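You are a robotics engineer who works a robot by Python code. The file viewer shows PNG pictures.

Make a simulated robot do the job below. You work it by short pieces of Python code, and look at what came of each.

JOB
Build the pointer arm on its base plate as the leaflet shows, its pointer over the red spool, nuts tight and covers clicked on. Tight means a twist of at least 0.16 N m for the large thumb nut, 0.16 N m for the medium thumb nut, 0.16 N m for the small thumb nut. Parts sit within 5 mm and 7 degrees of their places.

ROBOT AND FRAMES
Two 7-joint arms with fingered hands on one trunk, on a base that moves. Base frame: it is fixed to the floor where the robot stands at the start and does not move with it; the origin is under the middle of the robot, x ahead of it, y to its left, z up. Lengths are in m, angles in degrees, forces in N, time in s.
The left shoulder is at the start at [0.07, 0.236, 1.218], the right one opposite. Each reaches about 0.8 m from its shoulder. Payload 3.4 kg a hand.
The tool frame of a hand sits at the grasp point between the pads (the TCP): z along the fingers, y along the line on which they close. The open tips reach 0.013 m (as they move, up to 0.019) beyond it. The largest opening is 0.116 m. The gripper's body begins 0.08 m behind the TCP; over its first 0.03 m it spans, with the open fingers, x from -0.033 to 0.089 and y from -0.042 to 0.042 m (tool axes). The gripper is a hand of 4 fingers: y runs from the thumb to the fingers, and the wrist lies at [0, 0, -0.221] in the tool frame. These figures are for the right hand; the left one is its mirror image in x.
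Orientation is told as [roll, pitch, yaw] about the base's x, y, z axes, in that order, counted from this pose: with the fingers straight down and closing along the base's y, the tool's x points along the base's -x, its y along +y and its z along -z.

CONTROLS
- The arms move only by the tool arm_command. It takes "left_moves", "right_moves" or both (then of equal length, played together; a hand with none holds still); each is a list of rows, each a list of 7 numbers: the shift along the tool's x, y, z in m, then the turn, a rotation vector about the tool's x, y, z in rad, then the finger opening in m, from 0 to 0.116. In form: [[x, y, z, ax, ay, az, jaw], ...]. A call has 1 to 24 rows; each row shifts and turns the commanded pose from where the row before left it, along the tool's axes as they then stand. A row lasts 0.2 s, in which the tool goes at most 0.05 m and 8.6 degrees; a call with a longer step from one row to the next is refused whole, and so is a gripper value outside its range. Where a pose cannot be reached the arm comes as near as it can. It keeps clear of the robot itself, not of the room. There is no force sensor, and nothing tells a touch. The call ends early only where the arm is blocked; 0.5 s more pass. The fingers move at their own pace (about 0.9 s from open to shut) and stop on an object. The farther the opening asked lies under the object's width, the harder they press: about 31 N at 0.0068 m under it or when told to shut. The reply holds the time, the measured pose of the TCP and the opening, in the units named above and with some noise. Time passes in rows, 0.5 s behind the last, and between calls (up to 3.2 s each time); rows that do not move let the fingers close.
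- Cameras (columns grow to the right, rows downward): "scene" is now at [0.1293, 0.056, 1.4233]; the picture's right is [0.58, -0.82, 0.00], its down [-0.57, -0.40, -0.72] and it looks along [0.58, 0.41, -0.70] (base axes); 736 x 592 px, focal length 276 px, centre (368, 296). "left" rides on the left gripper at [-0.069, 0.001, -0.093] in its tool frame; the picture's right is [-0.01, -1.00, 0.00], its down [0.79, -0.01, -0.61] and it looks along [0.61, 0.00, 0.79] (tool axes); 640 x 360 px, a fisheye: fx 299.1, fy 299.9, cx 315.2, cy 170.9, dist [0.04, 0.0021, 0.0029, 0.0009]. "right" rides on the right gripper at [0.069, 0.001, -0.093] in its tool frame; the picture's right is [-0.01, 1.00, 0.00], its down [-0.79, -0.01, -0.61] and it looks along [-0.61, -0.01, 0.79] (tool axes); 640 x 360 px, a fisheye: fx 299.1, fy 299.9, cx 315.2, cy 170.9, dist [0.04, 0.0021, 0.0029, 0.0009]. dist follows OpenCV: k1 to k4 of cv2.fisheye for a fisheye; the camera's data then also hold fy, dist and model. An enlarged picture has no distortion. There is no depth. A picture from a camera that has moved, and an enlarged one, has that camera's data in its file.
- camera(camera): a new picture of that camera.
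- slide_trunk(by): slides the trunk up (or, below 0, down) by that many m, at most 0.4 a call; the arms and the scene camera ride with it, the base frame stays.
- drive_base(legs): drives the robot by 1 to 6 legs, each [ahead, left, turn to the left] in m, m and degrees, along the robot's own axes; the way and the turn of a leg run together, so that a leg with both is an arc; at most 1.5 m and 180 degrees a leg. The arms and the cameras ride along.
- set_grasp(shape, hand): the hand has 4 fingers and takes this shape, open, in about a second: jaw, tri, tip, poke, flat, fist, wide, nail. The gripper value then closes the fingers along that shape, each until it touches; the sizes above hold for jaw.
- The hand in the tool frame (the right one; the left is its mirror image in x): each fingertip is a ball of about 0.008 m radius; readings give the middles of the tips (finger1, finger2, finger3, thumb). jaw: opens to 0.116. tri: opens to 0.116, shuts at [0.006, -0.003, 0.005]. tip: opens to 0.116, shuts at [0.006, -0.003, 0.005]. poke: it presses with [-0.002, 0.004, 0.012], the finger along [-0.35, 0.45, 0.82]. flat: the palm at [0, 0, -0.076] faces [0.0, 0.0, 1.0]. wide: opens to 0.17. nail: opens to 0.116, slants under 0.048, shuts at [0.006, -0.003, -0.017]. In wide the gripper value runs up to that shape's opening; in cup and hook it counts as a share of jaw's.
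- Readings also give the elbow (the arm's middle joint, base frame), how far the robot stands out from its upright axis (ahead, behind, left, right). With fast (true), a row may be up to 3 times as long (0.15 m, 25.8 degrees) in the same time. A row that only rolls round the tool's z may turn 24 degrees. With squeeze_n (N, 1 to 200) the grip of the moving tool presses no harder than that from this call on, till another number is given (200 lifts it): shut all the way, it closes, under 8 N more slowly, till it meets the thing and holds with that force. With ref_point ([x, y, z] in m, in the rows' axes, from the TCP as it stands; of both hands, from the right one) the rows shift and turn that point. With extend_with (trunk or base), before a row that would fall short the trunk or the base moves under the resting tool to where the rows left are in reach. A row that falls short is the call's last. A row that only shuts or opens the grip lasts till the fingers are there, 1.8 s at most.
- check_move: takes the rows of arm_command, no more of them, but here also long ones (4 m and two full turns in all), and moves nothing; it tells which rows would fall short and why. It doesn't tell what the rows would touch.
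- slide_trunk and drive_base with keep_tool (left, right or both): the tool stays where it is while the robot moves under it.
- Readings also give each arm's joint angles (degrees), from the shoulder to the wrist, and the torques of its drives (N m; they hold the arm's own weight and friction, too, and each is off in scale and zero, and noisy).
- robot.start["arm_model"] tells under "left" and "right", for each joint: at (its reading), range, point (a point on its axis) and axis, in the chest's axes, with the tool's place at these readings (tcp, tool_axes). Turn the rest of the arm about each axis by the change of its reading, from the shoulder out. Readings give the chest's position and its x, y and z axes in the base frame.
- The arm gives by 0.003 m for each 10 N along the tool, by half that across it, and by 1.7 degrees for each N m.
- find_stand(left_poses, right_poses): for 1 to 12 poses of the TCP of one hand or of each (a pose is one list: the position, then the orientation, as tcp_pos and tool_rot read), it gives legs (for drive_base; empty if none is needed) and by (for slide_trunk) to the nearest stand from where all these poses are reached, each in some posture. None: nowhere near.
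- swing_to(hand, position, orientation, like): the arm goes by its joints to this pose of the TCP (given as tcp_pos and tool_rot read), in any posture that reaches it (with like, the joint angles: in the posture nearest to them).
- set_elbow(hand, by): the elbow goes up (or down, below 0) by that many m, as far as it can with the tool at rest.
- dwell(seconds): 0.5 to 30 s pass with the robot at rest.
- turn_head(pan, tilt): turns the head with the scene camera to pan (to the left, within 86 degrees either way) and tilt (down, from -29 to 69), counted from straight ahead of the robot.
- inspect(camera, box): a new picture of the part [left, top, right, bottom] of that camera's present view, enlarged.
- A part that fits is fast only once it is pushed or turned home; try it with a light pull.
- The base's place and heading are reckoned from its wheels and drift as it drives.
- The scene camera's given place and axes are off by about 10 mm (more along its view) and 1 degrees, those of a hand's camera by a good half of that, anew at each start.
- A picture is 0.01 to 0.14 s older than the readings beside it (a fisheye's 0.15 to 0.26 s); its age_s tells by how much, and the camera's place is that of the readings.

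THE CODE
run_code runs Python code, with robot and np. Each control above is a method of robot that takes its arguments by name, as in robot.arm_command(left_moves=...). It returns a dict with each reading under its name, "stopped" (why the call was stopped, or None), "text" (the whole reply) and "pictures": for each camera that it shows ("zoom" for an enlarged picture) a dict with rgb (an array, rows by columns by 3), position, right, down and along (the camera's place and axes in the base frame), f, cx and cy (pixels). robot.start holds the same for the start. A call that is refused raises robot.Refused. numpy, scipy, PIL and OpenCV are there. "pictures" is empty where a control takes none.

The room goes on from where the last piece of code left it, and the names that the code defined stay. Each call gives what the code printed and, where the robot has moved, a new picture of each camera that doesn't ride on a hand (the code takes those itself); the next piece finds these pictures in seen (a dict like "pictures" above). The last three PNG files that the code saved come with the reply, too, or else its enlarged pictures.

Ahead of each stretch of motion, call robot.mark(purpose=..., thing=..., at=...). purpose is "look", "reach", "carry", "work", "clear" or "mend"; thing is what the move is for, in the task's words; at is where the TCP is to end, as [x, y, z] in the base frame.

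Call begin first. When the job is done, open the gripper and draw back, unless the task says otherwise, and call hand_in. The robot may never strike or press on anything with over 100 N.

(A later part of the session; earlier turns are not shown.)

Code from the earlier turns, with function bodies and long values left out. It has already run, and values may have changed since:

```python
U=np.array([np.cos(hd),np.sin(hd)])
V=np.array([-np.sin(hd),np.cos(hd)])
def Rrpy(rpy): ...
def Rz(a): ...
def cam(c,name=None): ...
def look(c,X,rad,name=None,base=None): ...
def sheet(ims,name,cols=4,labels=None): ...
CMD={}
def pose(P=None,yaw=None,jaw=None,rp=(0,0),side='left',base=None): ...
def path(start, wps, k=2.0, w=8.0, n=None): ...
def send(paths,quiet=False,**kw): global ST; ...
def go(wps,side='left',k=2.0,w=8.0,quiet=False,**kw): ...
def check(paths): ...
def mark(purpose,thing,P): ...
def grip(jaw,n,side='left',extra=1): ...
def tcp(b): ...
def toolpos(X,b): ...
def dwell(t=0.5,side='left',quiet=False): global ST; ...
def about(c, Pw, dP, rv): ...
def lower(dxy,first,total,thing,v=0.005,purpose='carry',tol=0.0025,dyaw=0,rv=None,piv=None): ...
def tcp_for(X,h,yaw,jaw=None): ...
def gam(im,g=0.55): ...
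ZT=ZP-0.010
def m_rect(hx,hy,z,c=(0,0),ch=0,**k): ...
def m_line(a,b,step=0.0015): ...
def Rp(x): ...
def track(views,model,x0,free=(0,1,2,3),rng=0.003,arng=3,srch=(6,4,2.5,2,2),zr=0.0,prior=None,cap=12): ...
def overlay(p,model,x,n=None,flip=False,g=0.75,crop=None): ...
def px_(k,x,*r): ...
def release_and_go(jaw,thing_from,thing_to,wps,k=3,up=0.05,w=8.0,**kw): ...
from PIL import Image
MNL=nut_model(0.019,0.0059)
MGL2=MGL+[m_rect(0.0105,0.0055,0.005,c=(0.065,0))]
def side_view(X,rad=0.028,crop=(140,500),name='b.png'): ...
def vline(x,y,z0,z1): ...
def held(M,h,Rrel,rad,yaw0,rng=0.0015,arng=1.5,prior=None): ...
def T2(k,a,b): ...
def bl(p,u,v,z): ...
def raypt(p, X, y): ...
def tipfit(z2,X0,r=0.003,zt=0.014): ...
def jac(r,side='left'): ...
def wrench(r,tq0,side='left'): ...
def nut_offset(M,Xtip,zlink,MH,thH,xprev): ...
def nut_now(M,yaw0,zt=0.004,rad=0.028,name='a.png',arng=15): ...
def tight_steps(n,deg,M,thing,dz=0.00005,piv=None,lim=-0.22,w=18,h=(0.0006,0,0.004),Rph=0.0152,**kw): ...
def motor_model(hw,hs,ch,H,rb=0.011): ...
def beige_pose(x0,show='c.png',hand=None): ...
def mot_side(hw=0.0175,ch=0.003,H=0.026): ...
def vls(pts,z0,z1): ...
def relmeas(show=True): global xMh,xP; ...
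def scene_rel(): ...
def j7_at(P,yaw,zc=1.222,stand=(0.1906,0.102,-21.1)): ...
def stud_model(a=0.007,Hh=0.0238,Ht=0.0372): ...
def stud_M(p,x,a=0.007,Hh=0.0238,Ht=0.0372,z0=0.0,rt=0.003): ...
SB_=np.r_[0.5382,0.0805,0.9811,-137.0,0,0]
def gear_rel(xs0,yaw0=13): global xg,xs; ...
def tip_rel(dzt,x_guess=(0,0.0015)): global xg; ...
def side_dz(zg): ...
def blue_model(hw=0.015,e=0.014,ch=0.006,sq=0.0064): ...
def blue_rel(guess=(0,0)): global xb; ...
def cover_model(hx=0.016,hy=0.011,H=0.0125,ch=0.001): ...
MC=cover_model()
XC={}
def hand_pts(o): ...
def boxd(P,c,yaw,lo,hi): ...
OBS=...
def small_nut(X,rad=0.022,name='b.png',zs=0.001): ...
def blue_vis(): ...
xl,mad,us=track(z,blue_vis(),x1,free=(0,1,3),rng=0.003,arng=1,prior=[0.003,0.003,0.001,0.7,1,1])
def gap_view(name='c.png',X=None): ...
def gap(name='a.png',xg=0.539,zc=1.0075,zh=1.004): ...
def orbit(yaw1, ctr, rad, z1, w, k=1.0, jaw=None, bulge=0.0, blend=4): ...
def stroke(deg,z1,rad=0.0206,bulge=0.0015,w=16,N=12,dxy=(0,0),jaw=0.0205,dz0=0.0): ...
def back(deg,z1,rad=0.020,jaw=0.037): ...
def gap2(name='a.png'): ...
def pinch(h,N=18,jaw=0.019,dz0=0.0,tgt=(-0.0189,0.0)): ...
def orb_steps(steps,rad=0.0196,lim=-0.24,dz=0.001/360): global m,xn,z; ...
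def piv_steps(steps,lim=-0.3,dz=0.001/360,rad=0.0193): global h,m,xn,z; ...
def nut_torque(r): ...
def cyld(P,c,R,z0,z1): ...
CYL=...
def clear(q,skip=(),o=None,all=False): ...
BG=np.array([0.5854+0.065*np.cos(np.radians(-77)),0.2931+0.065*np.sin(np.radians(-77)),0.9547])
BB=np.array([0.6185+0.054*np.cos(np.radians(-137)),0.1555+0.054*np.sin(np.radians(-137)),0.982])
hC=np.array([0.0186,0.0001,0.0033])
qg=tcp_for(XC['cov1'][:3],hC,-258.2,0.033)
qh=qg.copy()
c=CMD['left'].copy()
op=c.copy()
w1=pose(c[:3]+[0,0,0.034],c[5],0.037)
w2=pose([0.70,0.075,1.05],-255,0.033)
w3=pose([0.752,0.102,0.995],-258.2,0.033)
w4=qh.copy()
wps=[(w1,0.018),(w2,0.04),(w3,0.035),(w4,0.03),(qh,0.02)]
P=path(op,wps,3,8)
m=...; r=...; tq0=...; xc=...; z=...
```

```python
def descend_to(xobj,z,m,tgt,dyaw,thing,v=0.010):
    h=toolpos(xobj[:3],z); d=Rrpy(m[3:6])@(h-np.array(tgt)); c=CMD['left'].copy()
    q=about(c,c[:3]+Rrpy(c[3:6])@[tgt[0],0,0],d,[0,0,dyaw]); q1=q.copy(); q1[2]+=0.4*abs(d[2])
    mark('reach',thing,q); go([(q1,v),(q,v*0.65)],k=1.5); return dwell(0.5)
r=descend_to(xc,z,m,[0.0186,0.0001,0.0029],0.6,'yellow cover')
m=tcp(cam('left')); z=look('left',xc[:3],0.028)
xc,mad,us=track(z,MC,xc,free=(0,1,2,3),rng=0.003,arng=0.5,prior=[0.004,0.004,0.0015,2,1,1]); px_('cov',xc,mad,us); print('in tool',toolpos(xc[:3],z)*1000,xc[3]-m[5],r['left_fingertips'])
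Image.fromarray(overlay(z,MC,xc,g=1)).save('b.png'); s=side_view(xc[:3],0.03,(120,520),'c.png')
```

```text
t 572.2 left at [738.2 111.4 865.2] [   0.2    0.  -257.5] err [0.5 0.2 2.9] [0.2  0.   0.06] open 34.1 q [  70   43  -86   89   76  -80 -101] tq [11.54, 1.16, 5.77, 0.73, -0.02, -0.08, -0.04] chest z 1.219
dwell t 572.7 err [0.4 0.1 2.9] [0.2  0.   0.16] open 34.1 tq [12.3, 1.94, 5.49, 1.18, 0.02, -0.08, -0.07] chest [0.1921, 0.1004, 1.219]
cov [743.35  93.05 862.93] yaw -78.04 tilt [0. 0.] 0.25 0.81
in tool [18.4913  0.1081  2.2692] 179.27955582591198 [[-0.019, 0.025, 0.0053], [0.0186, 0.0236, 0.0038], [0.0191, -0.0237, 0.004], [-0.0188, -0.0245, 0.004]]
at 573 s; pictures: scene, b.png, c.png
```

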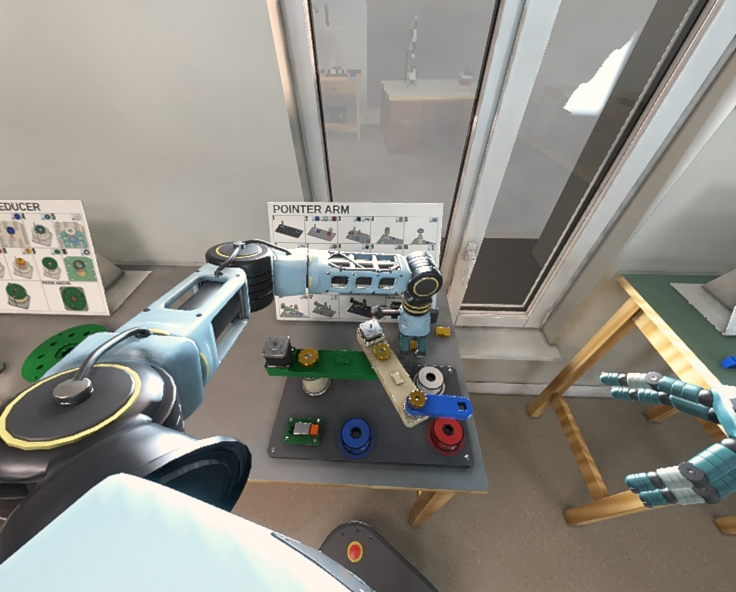

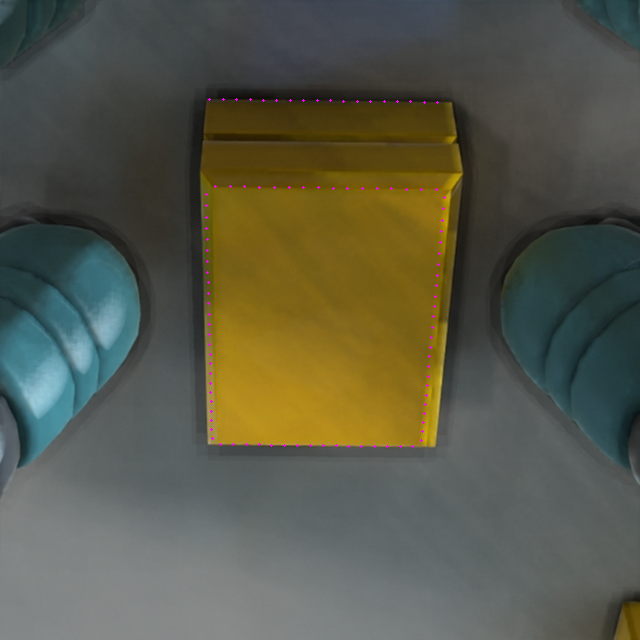

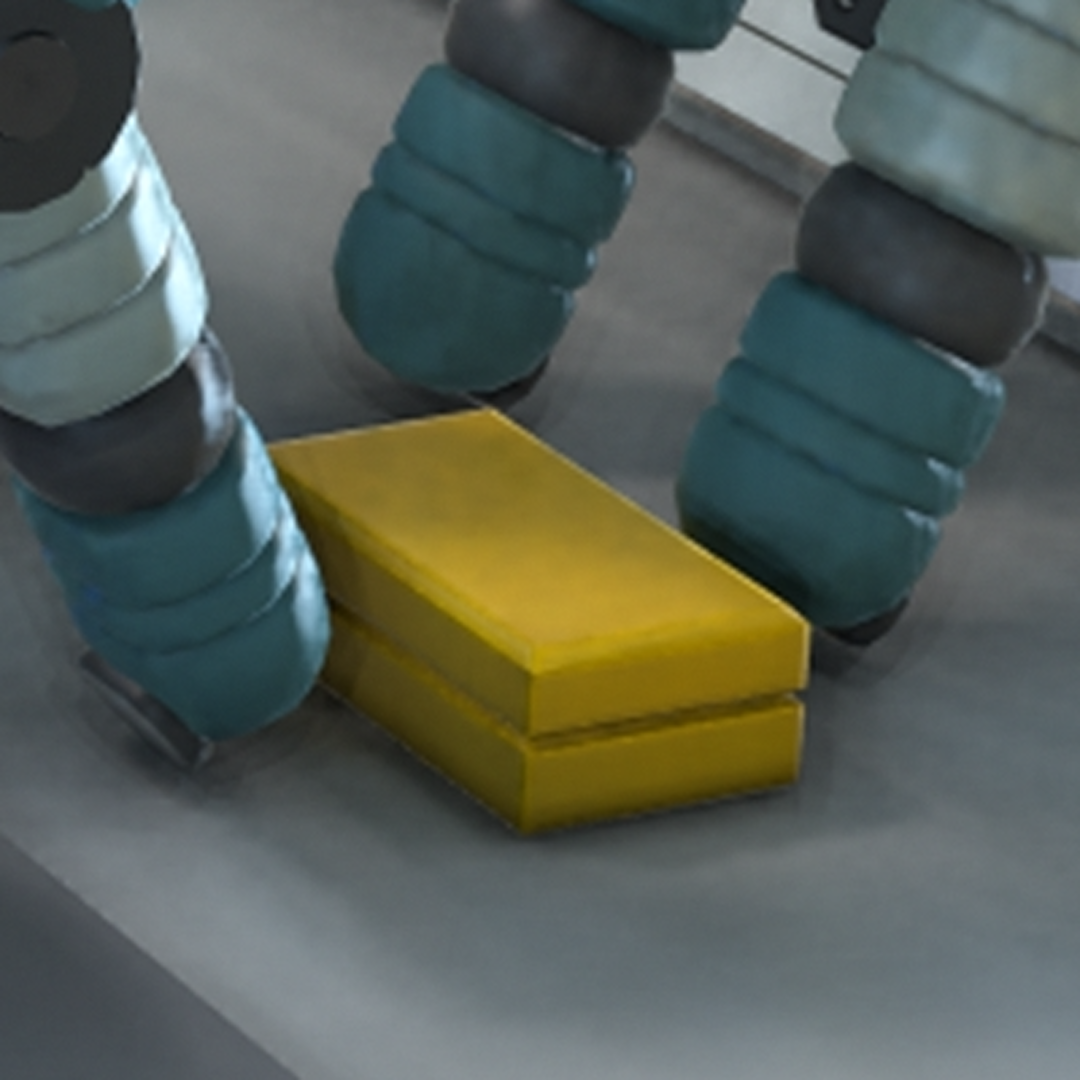

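```python
r=grip(0.0165,12); print(r['left_fingertips'])
m=tcp(cam('left')); RrelC=Rrpy(m[3:6]).T@Rp(xc)
xc,z=held(MC,np.array([0.0185,0,0.0023]),RrelC,0.028,-78,prior=[0.003,0.003,0.002,2,3,3]); hC=toolpos(xc[:3],z); dyC=xc[3]-m[5]; RrelC=Rrpy(m[3:6]).T@Rp(xc); Image.fromarray(overlay(z,MC,xc,g=1)).save('b.png')
MBo=[m_rect(0.011,0.006,0,vis='out'),m_rect(0.0102,0.0052,0.005),m_rect(0.011,0.006,0.0042,vis='out')]
zs=look('scene',BG,0.035); MBoG=MBo+[m_line([-0.035,s*0.0255,-0.0005],[0.03,s*0.0255,-0.0005]) for s in (-1,1)]
xbo,mad,us=track(zs,MBoG,np.r_[BG,-77,0,0],free=(0,1,3),rng=0.003,arng=1.5); px_('boss',xbo,mad,us); Image.fromarray(overlay(zs,MBoG,xbo)).save('a.png')
s=side_view(BG,0.04,(60,580),'c.png')
```

```text
t 574.3 left at [738.2 111.3 865.6] [   0.2    0.1 -257.4] err [0.5 0.1 3.3] [0.2  0.1  0.16] open 15.8 q [  70   43  -86   89   76  -80 -101] tq [11.94, 2.15, 5.29, 1.44, 0.0, -0.08, -0.05] chest z 1.2191
[[-0.019, 0.0163, 0.0041], [0.0188, 0.0181, 0.0049], [0.0185, -0.0179, 0.0052], [-0.0194, -0.016, 0.0048]]
held [743.53  93.12 863.11] yaw -77.88 tilt [0.04 0.23] 0.15 0.95
in tool [18.4092 -0.0388  2.5367] 179.4422451707226
boss [601.05 230.   954.7 ] yaw -77.53 tilt [0. 0.] 0.67 0.85
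at 574 s; pictures: scene, b.png, a.png, c.png
```

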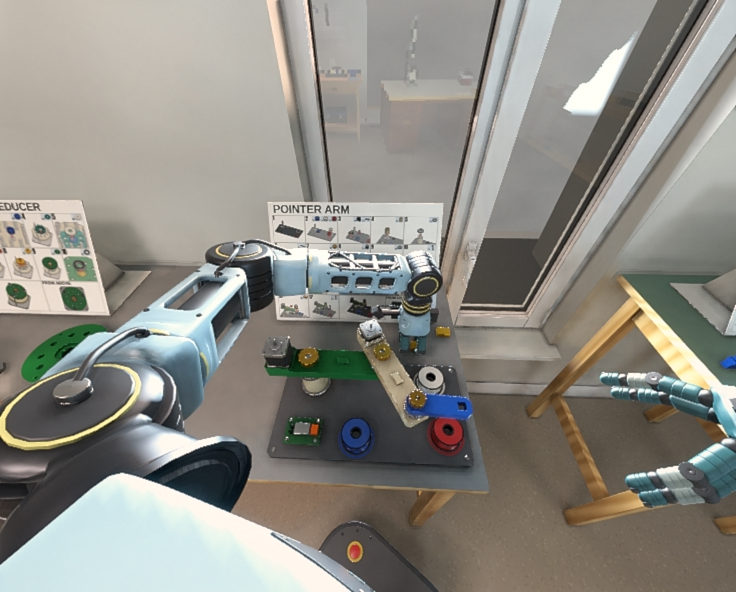

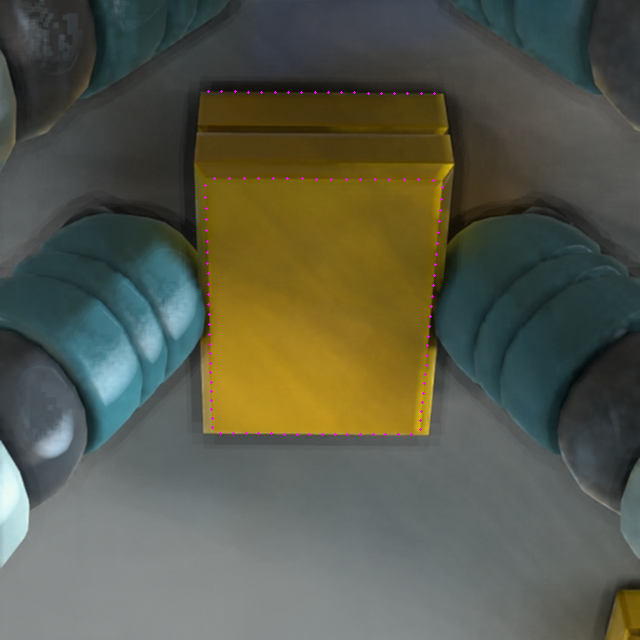

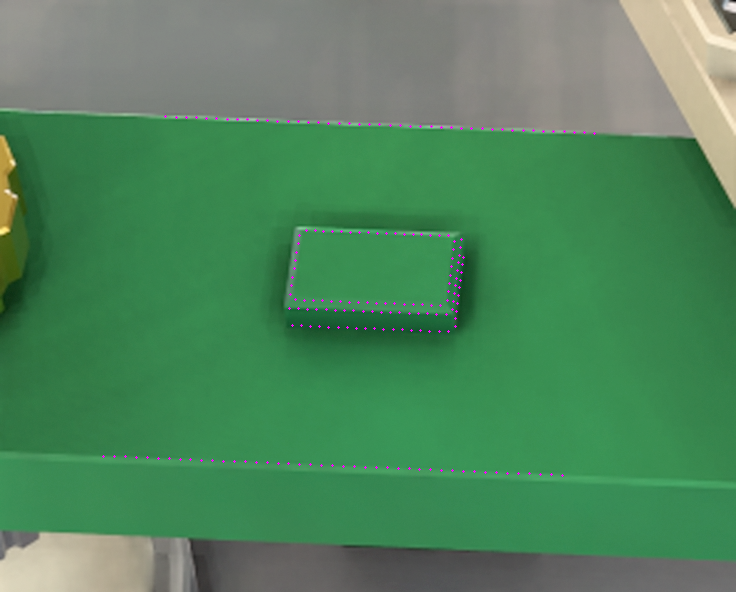

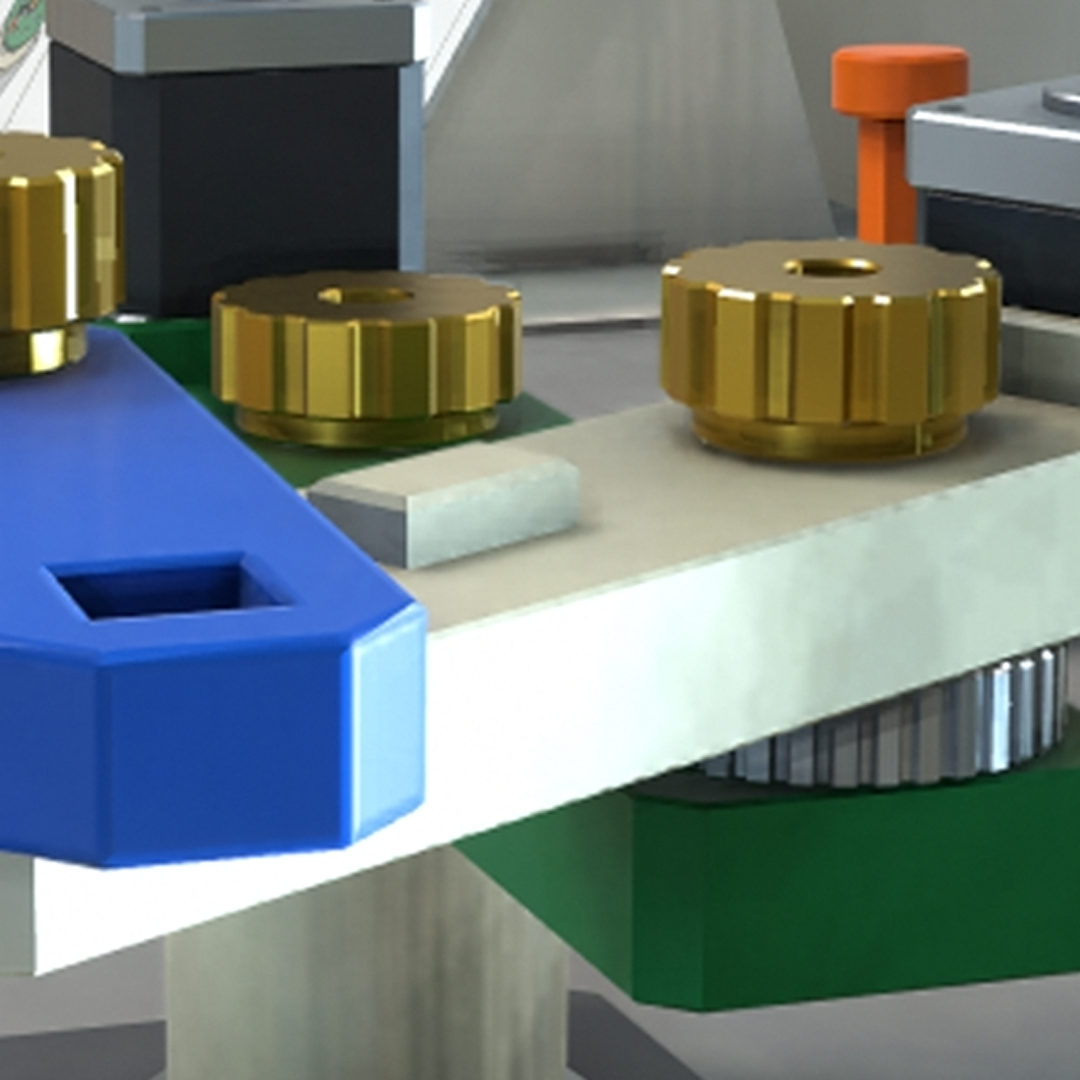

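```python
BG=np.array([0.6003,0.2299,0.9543]); yG=-77.5
qh=tcp_for(BG+[0,0,0.0125+0.0125-0.002],hC,yG-dyC)
c=CMD['left'].copy()
w1=pose(c[:3]+[0.002,-0.002,0.02],c[5]); w2=pose([0.752,0.103,0.985],c[5]); w3=pose([0.725,0.14,1.062],c[5]); w4=pose([0.61,0.243,1.066],qh[5]); w5=qh.copy(); w5[:3]+=[-0.002,0.003,0.045]
wps=[(w1,0.01),(w2,0.032),(w3,0.035),(w4,0.038),(w5,0.028),(qh,0.018)]
P=path(c,wps,3,8); print(len(P),[clear(q,('cov1',),o=0.018) for q in P]); check({'left':P})
if min(clear(q,('cov1',),o=0.018)[0] for q in P[:-3])>9 and len(P)<=24:
    mark('carry','yellow cover',qh); r=send({'left':P}); r=dwell(0.5); tq0=r['left_joint torques']; print(r['left_fingertips'])
    p=cam('left'); m=tcp(p); print('off',np.round((CMD['left']-m)[:3]*1000,1))
    xc,z=held(MC,hC,RrelC,0.04,-78,prior=[0.003,0.003,0.002,2,3,3]); Image.fromarray(overlay(z,MC,xc,g=0.8)).save('b.png')
    zs=look('scene',BG+[0,0,0.012],0.035,'a.png'); s=side_view(BG+[0,0,0.015],0.04,(60,580),'c.png')
```

```text
19 [(11.8, 'beige'), (12.3, 'beige'), (13.5, 'beige'), (15.8, 'motS'), (22.5, 'motS'), (46.0, 'motS'), (50.1, 'motS'), (50.6, 'motS'), (39.0, 'motS'), (28.1, 'shS'), (21.5, 'shS'), (26.2, 'shS'), (27.6, 'shS'), (30.7, 'motS'), (29.4, 'motS'), (24.7, 'motS'), (11.8, 'nutL'), (6.1, 'nutL'), (4.9, 'nutL')]
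check 19 rows: every row is in reach
left fingertips at the last pose, as now bent (base frame): [[0.575, 0.261, 0.978], [0.581, 0.223, 0.978], [0.617, 0.231, 0.978], [0.606, 0.268, 0.978]]
t 579.3 left at [597.1 248.6 981.6] [   0.     0.2 -256.9] err [1.  0.8 1.8] [0.   0.2  0.01] open 15.8 q [ 74  86 -77 139  87 -88 -93] tq [5.8, 1.76, 4.75, 0.4, 0.01, -0.16, -0.03] chest z 1.2182
dwell t 579.9 err [1.1 0.6 1.9] [0.   0.3  0.01] open 16.7 tq [5.54, 2.53, 4.95, 0.26, 0.0, -0.05, -0.05] chest [0.1925, 0.1002, 1.2182]
[[-0.019, 0.0163, 0.0041], [0.0193, 0.0165, 0.0046], [0.0193, -0.0166, 0.0048], [-0.0194, -0.016, 0.0048]]
off [-0.2 -0.1 -2.2]
held [600.74 230.42 980.28] yaw -77.66 tilt [-0.13  1.28] 0.21 0.84
in tool [18.0451 -0.3353  1.8766] 179.29990307317732
at 580 s; pictures: scene, b.png, a.png, c.png
```

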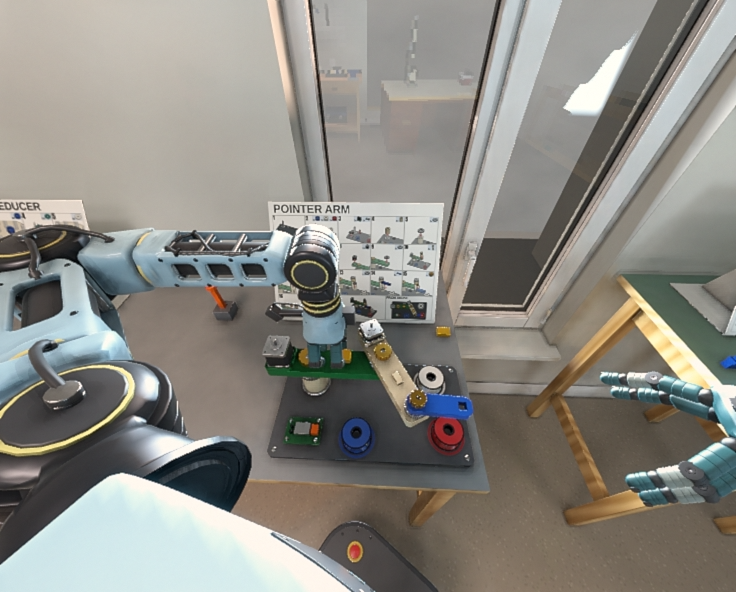

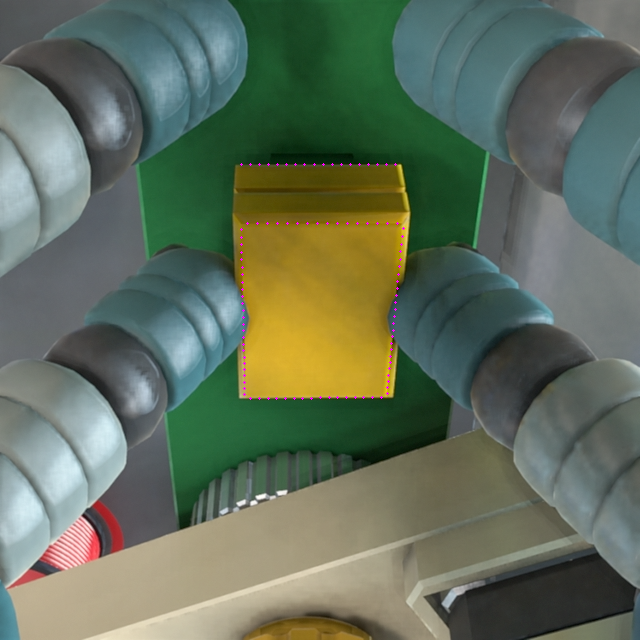

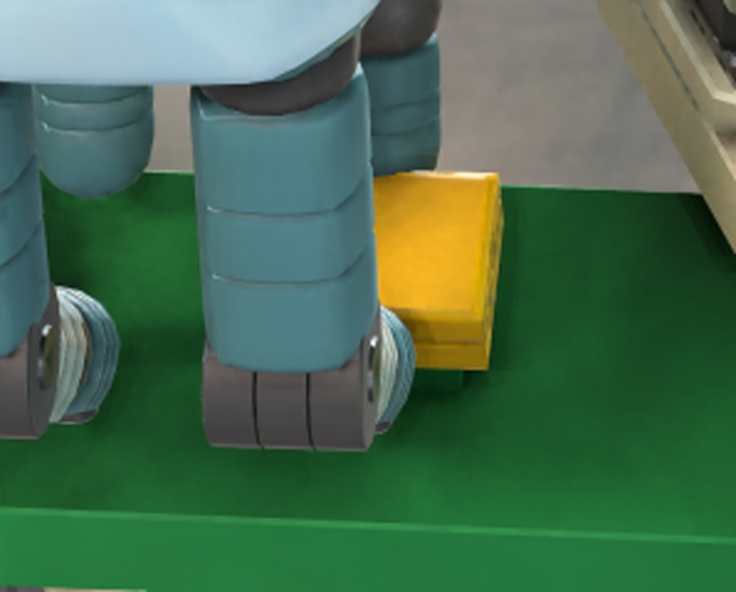

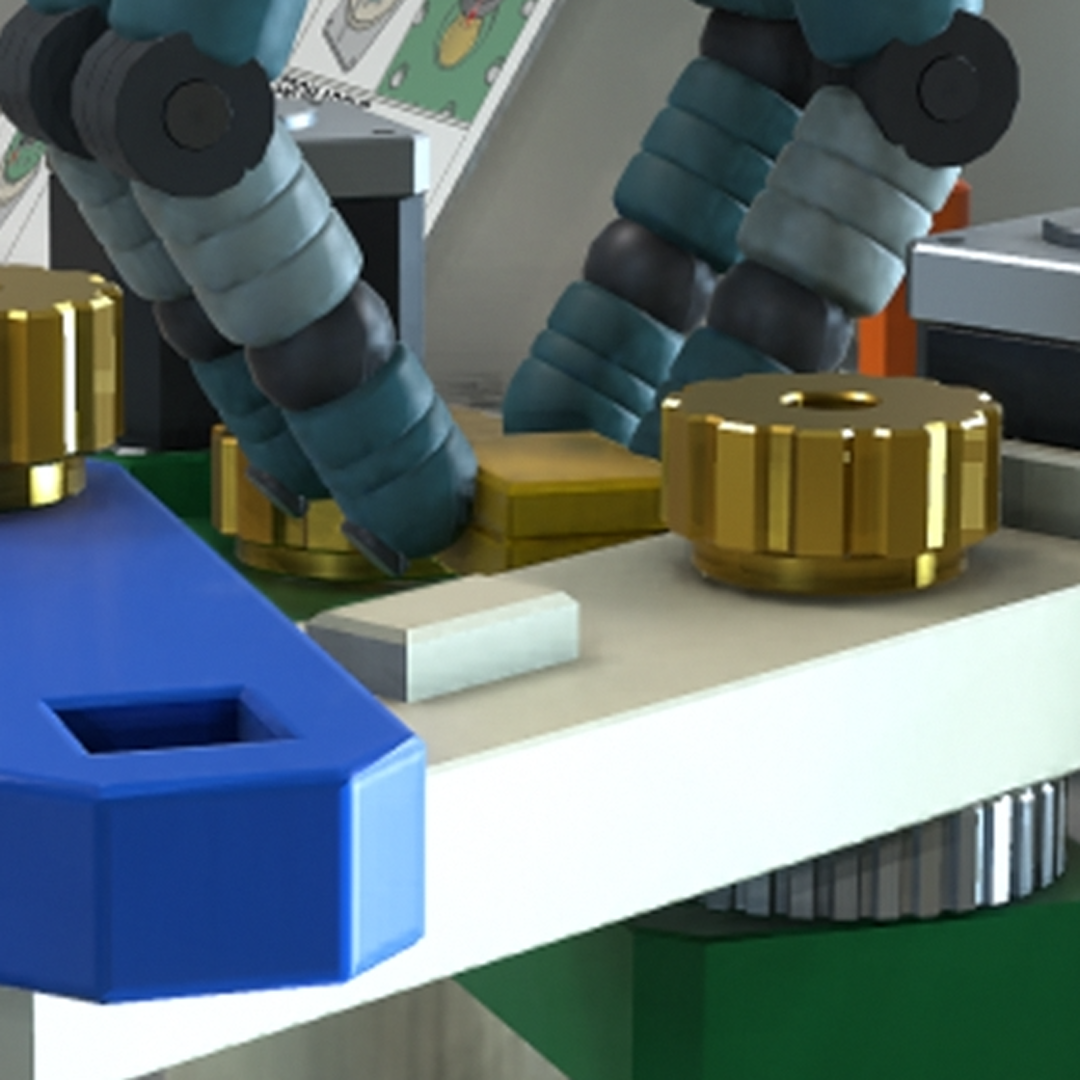

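```python
def cover_rel(B,yB,hw,sgn_end,Mscene_b,Mscene_c,yaw0,xr=(-0.02,0.04),peek=True):
    global xc,xl
    xc,z=held(MC,hC,RrelC,0.04,yaw0,prior=[0.003,0.003,0.002,2,3,3])
    Ml=[m_line([xr[0],s*hw,-0.0005],[xr[1],s*hw,-0.0005],0.001) for s in (-1,1)]
    if peek: Ml+=[m_line([sgn_end*0.011,-0.005,0],[sgn_end*0.011,0.005,0],0.0006)]
    xl,mad,us=track(z,Ml,np.r_[B,yB,0,0],free=(0,1,2,3),rng=0.002,arng=0.5,prior=[0.002,0.002,0.001,1,1,1]); px_('link hand',xl,mad,us)
    bt=lambda x:x[:3]+Rp(x)@[0,0,-0.0125]; Rl=Rz(np.radians(xl[3])); dh=Rl.T@(xl[:3]-bt(xc)); print('hand: boss-cover (along,lateral,z)',np.round(dh*1000,2),'yaw',(xl[3]-xc[3]+90)%180-90)
    zs=look('scene',B+[0,0,0.012],0.035); x1=xc.copy(); x1[2]=B[2]+xc[2]-xl[2]
    a,mad,us=track(zs,Mscene_c,x1,free=(0,1),rng=0.002,arng=0); px_('cover scene',a,mad,us)
    b,mad,us=track(zs,Mscene_b,np.r_[B,yB,0,0],free=(0,1),rng=0.002,arng=0); px_('boss scene',b,mad,us)
    ds=Rl.T@(b[:3]-bt(a)); print('scene: boss-cover',np.round(ds*1000,2))
    sheet([overlay(dict(z,rgb=overlay(z,MC,xc,g=0.8)),Ml,xl,g=1),overlay(dict(zs,rgb=overlay(zs,Mscene_c,a,g=0.7)),Mscene_b,b,g=1)],'a.png',cols=2); return dh,ds,Rl
Msb=[m_line([-0.03,s*0.0255,-0.0005],[0.04,s*0.0255,-0.0005]) for s in (-1,)]+[m_line([0.006,-0.006,0],[0.011,-0.006,0],0.0005),m_line([0.011,-0.006,0],[0.011,-0.006,0.004],0.0004)]
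Msc=[m_line([0.004,0.010,0],[0.014,0.010,0],0.0008),m_line([0.015,-0.009,0],[0.015,0.009,0],0.0008),m_line([0.007,-0.011,-0.0123],[0.015,-0.011,-0.0123],0.0008),vline(0.016,-0.011,-0.012,-0.002)]
dh,ds,Rl=cover_rel(BG,yG,0.0255,-1,Msb,Msc,-78)
```

```text
held [600.75 230.43 980.28] yaw -77.68 tilt [-0.13  1.33] 0.23 0.84
in tool [18.0423 -0.3417  1.8676] 179.28118669462992
link hand [600.34 229.06 954.88] yaw -76.99 tilt [0. 0.] 0.13 0.43
hand: boss-cover (along,lateral,z) [  1.27  -0.41 -12.91] yaw 0.6930164080734329
cover scene [601.34 229.22 979.71] yaw -77.68 tilt [-0.13  1.33] 0.39 0.86
boss scene [601.32 229.75 954.3 ] yaw -77.50 tilt [0. 0.] 0.27 0.94
scene: boss-cover [ -0.49   0.39 -12.91]
at 580 s; pictures: a.png
```

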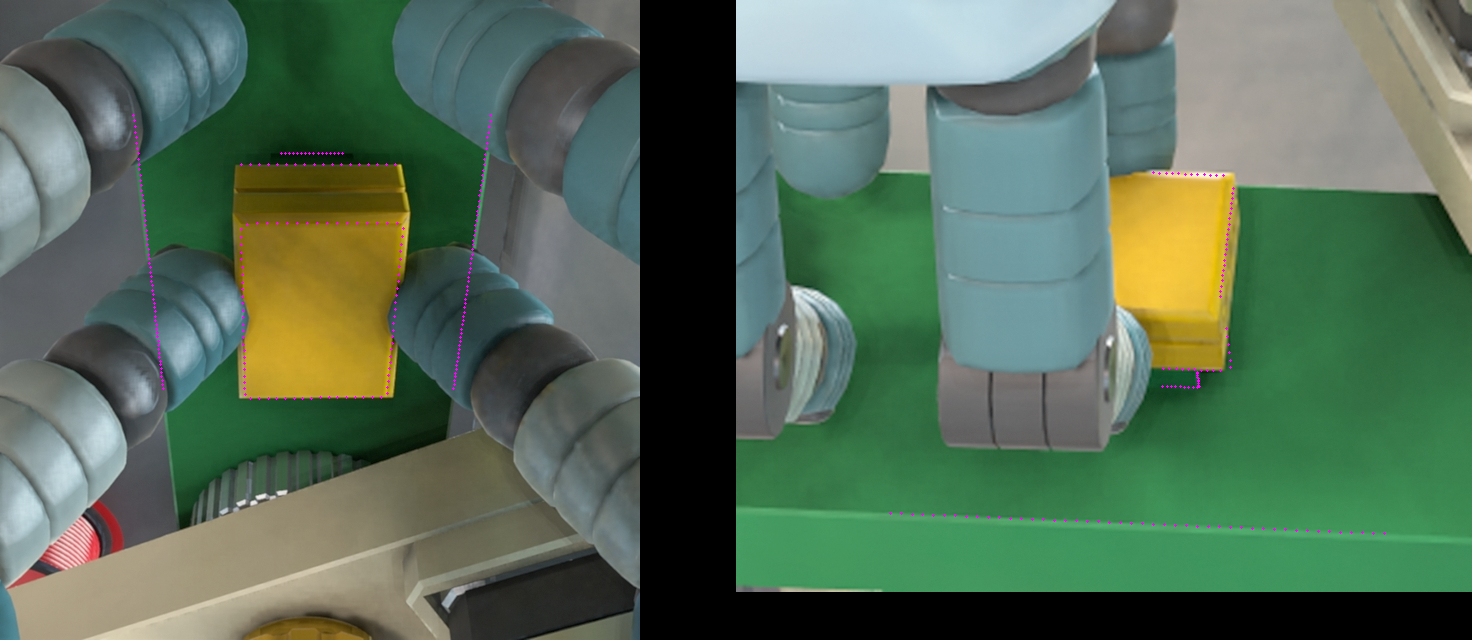

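```python
dxy=(Rl@np.array([0.0004,-0.0003,0]))[:2]
ok=lower(dxy,0.0105,0.0105,'yellow cover',v=0.004,dyaw=0.4,piv=CMD['left'][:3]+Rrpy(CMD['left'][3:6])@hC)
r=dwell(0.5); print(wrench(r,tq0),r['left_fingertips'])
dh,ds,Rl=cover_rel(BG,yG,0.0255,-1,Msb[:1],Msc,-78,peek=False)
zs=look('scene',BG+[0,0,0.005],0.025,'b.png')
```

```text
t 581.5 left at [597.7 247.3 973.7] [   0.1    0.3 -256.4] err [ 1.9 -0.1  4.4] [0.1  0.3  0.11] open 16.9 q [ 72  86 -78 139  85 -87 -93] tq [5.58, 2.35, 4.78, 0.5, -0.24, -0.14, -0.02] chest z 1.2181
dwell t 582.2 err [ 1.7 -0.5  4.5] [0.1  0.2  0.11] open 16.9 tq [5.68, 2.41, 4.77, 0.4, -0.08, 0.0, -0.06] chest [0.1925, 0.1002, 1.2182]
[-0.17  0.23  0.62 -0.01  0.03  0.01] [[-0.019, 0.0163, 0.0041], [0.0193, 0.0165, 0.0046], [0.0193, -0.0169, 0.0057], [-0.0194, -0.016, 0.0048]]
held [600.49 228.21 971.16] yaw -76.71 tilt [1.07 0.34] 0.12 0.84
in tool [18.1062  0.1982  1.6841] 179.77556907848486
link hand [599.81 229.82 954.8 ] yaw -78.07 tilt [0. 0.] 0.53 0.47
hand: boss-cover (along,lateral,z) [-1.47 -0.31 -3.86] yaw -1.3601262231022133
cover scene [601.21 228.21 970.65] yaw -76.71 tilt [1.07 0.34] 0.3 0.82
numpy/_core/fromnumeric.py:3860: RuntimeWarning: Mean of empty slice.
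  return _methods._mean(a, axis=axis, dtype=dtype,
numpy/_core/_methods.py:144: RuntimeWarning: invalid value encountered in scalar divide
  ret = ret.dtype.type(ret / rcount)
boss scene [  3008.7  -10629.21    954.3 ] yaw -77.50 tilt [0. 0.] nan 0.0
scene: boss-cover [11120.81   111.03    -3.86]
at 582 s; pictures: scene, a.png, b.png
```

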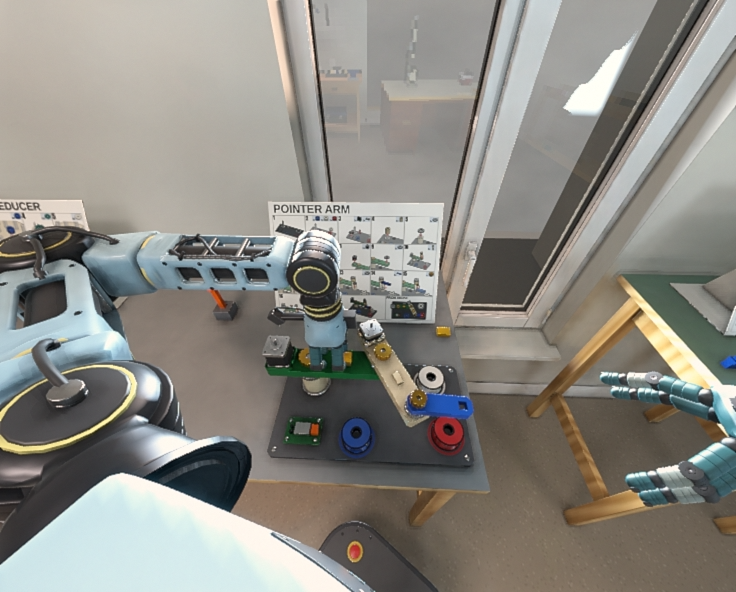

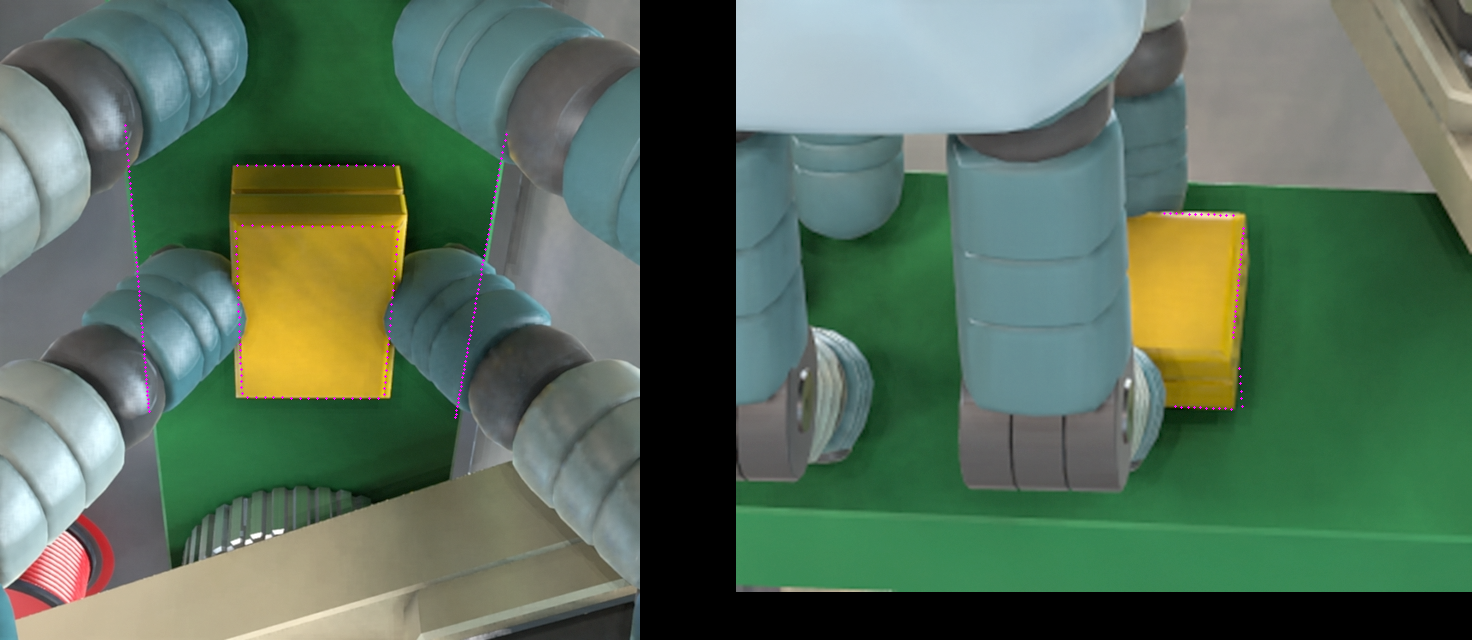

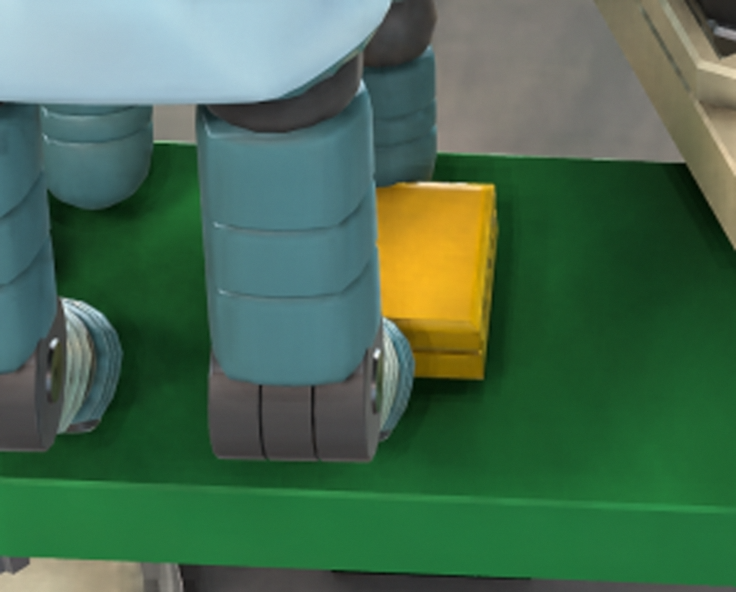

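```python
def cov_state(B,yB,hw,yaw0,xr=(-0.02,0.04)):
    global xc
    xc,z=held(MC,hC,RrelC,0.04,yaw0,prior=[0.003,0.003,0.002,2,4,4])
    Ml=[m_line([xr[0],s*hw,-0.0005],[xr[1],s*hw,-0.0005],0.001) for s in (-1,1)]
    xl,mad,us=track(z,Ml,np.r_[B,yB,0,0],free=(0,1,2,3),rng=0.002,arng=0.5,prior=[0.002,0.002,0.003,1,1,1]); px_('link hand',xl,mad,us); print('bottom over link %.1f'%((xc[2]-0.0125-xl[2])*1000))
    zs=look('scene',B+[0,0,0.005],0.025); sheet([overlay(dict(z,rgb=overlay(z,MC,xc,g=0.8)),Ml,xl,g=1),gam(zs['rgb'],0.7)],'a.png',cols=2)
ok=lower(np.array([-0.0002,0.0005]),0.004,0.004,'yellow cover',v=0.002,purpose='work',tol=0.006)
r=dwell(0.5); print(wrench(r,tq0),r['left_fingertips']); cov_state(BG,yG,0.0255,-78)
```

```text
t 583.4 left at [597.5 246.8 970. ] [   0.1    0.3 -256.4] err [ 1.9 -1.1  4.7] [0.1  0.3  0.11] open 16.4 q [ 72  86 -78 139  85 -87 -93] tq [4.45, 3.33, 3.67, 0.43, -0.21, -0.29, -0.03] chest z 1.2182
dwell t 584.0 err [ 1.8 -1.   4.7] [0.1  0.3  0.11] open 16.6 tq [4.78, 3.09, 3.55, 0.19, -0.08, -0.47, -0.06] chest [0.1917, 0.099, 1.2192]
[ 0.38 -1.84  3.82 -0.01  0.03  0.01] [[-0.019, 0.0163, 0.0041], [0.0194, 0.0156, 0.0055], [0.0195, -0.0152, 0.005], [-0.0194, -0.016, 0.0048]]
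held [599.6  229.76 968.21] yaw -77.23 tilt [1.17 0.61] 0.16 0.85
in tool [18.6196  0.0553  1.4976] 179.25217091790205
link hand [599.58 229.79 954.68] yaw -77.31 tilt [0. 0.] 0.27 0.51
bottom over link 1.0
at 584 s; pictures: scene, a.png
```

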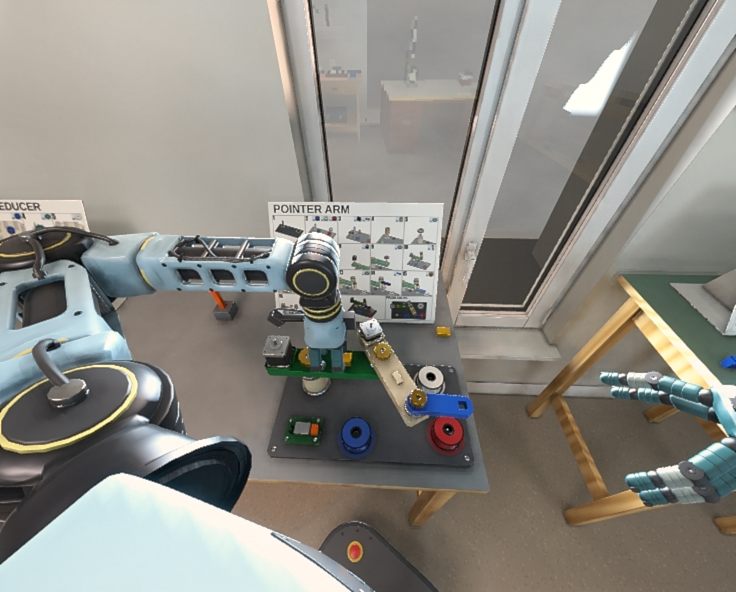

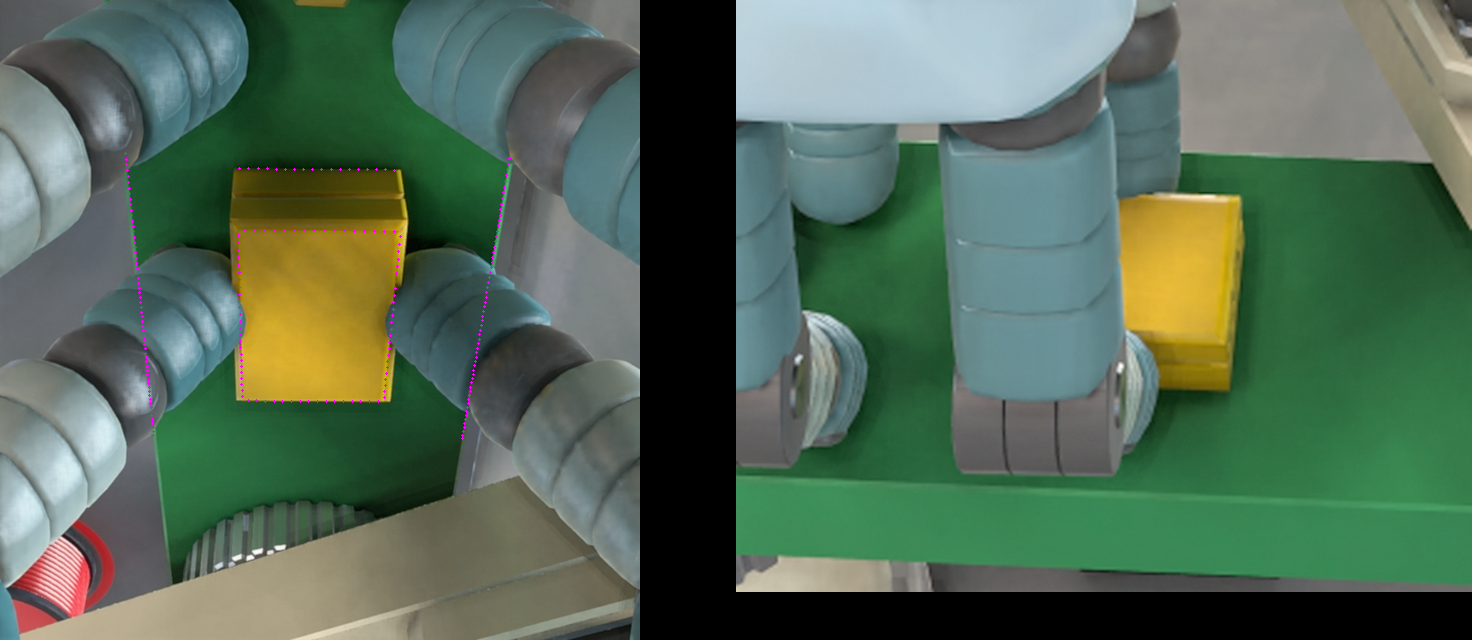

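```python
c=CMD['left'].copy(); zGrip=c[2]+0.001; xyGrip=c[:2].copy()
op=c.copy(); op[6]=0.026; op[2]+=0.001
up=op.copy(); up[2]=c[2]+0.0175; up[:2]+=(Rrpy(c[3:6])@[-0.0004,0,0])[:2]
cl=up.copy(); cl[6]=0.0
mark('reach','yellow cover',up); P=path(op,[(up,0.010)],k=1.0)
r=send({'left':np.vstack([op,P,cl])},squeeze_n=10); r=dwell(0.5); tq0=r['left_joint torques']; print(r['left_fingertips'])
z=look('left',BG+[0,0,0.012],0.035); xc2,mad,us=track(z,MC,np.r_[xc[:3],xc[3],0,0],free=(0,1,2,3),rng=0.002,arng=0.5,prior=[0.003,0.003,0.001,1,1,1]); px_('cov',xc2,mad,us); print(toolpos(xc2[:3],z)*1000)
Image.fromarray(overlay(z,MC,xc2,g=0.8)).save('b.png'); s=side_view(BG+[0,0,0.015],0.04,(120,520),'c.png'); zs=look('scene',BG+[0,0,0.005],0.025,'a.png')
```

```text
t 587.1 left at [597.  248.9 985.8] [   0.1    0.2 -256.4] err [1.5 0.6 3. ] [0.1  0.2  0.11] open 0.0 q [ 74  86 -76 139  88 -89 -93] tq [5.71, 2.49, 4.27, 0.11, -0.05, -0.05, -0.07] chest z 1.219
dwell t 587.6 err [1.5 0.6 3. ] [0.1  0.2  0.11] open 0.0 tq [5.89, 2.26, 4.31, 0.1, -0.04, -0.09, -0.08] chest [0.1917, 0.101, 1.219]
[[-0.0192, 0.0063, 0.0052], [0.0181, 0.0052, 0.0054], [0.0192, -0.0064, 0.0045], [-0.019, -0.005, 0.0041]]
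cov [600.48 229.55 968.41] yaw -76.82 tilt [0. 0.] 0.25 0.4
[18.395   0.3062 18.1237]
at 588 s; pictures: scene, b.png, c.png, a.png
```

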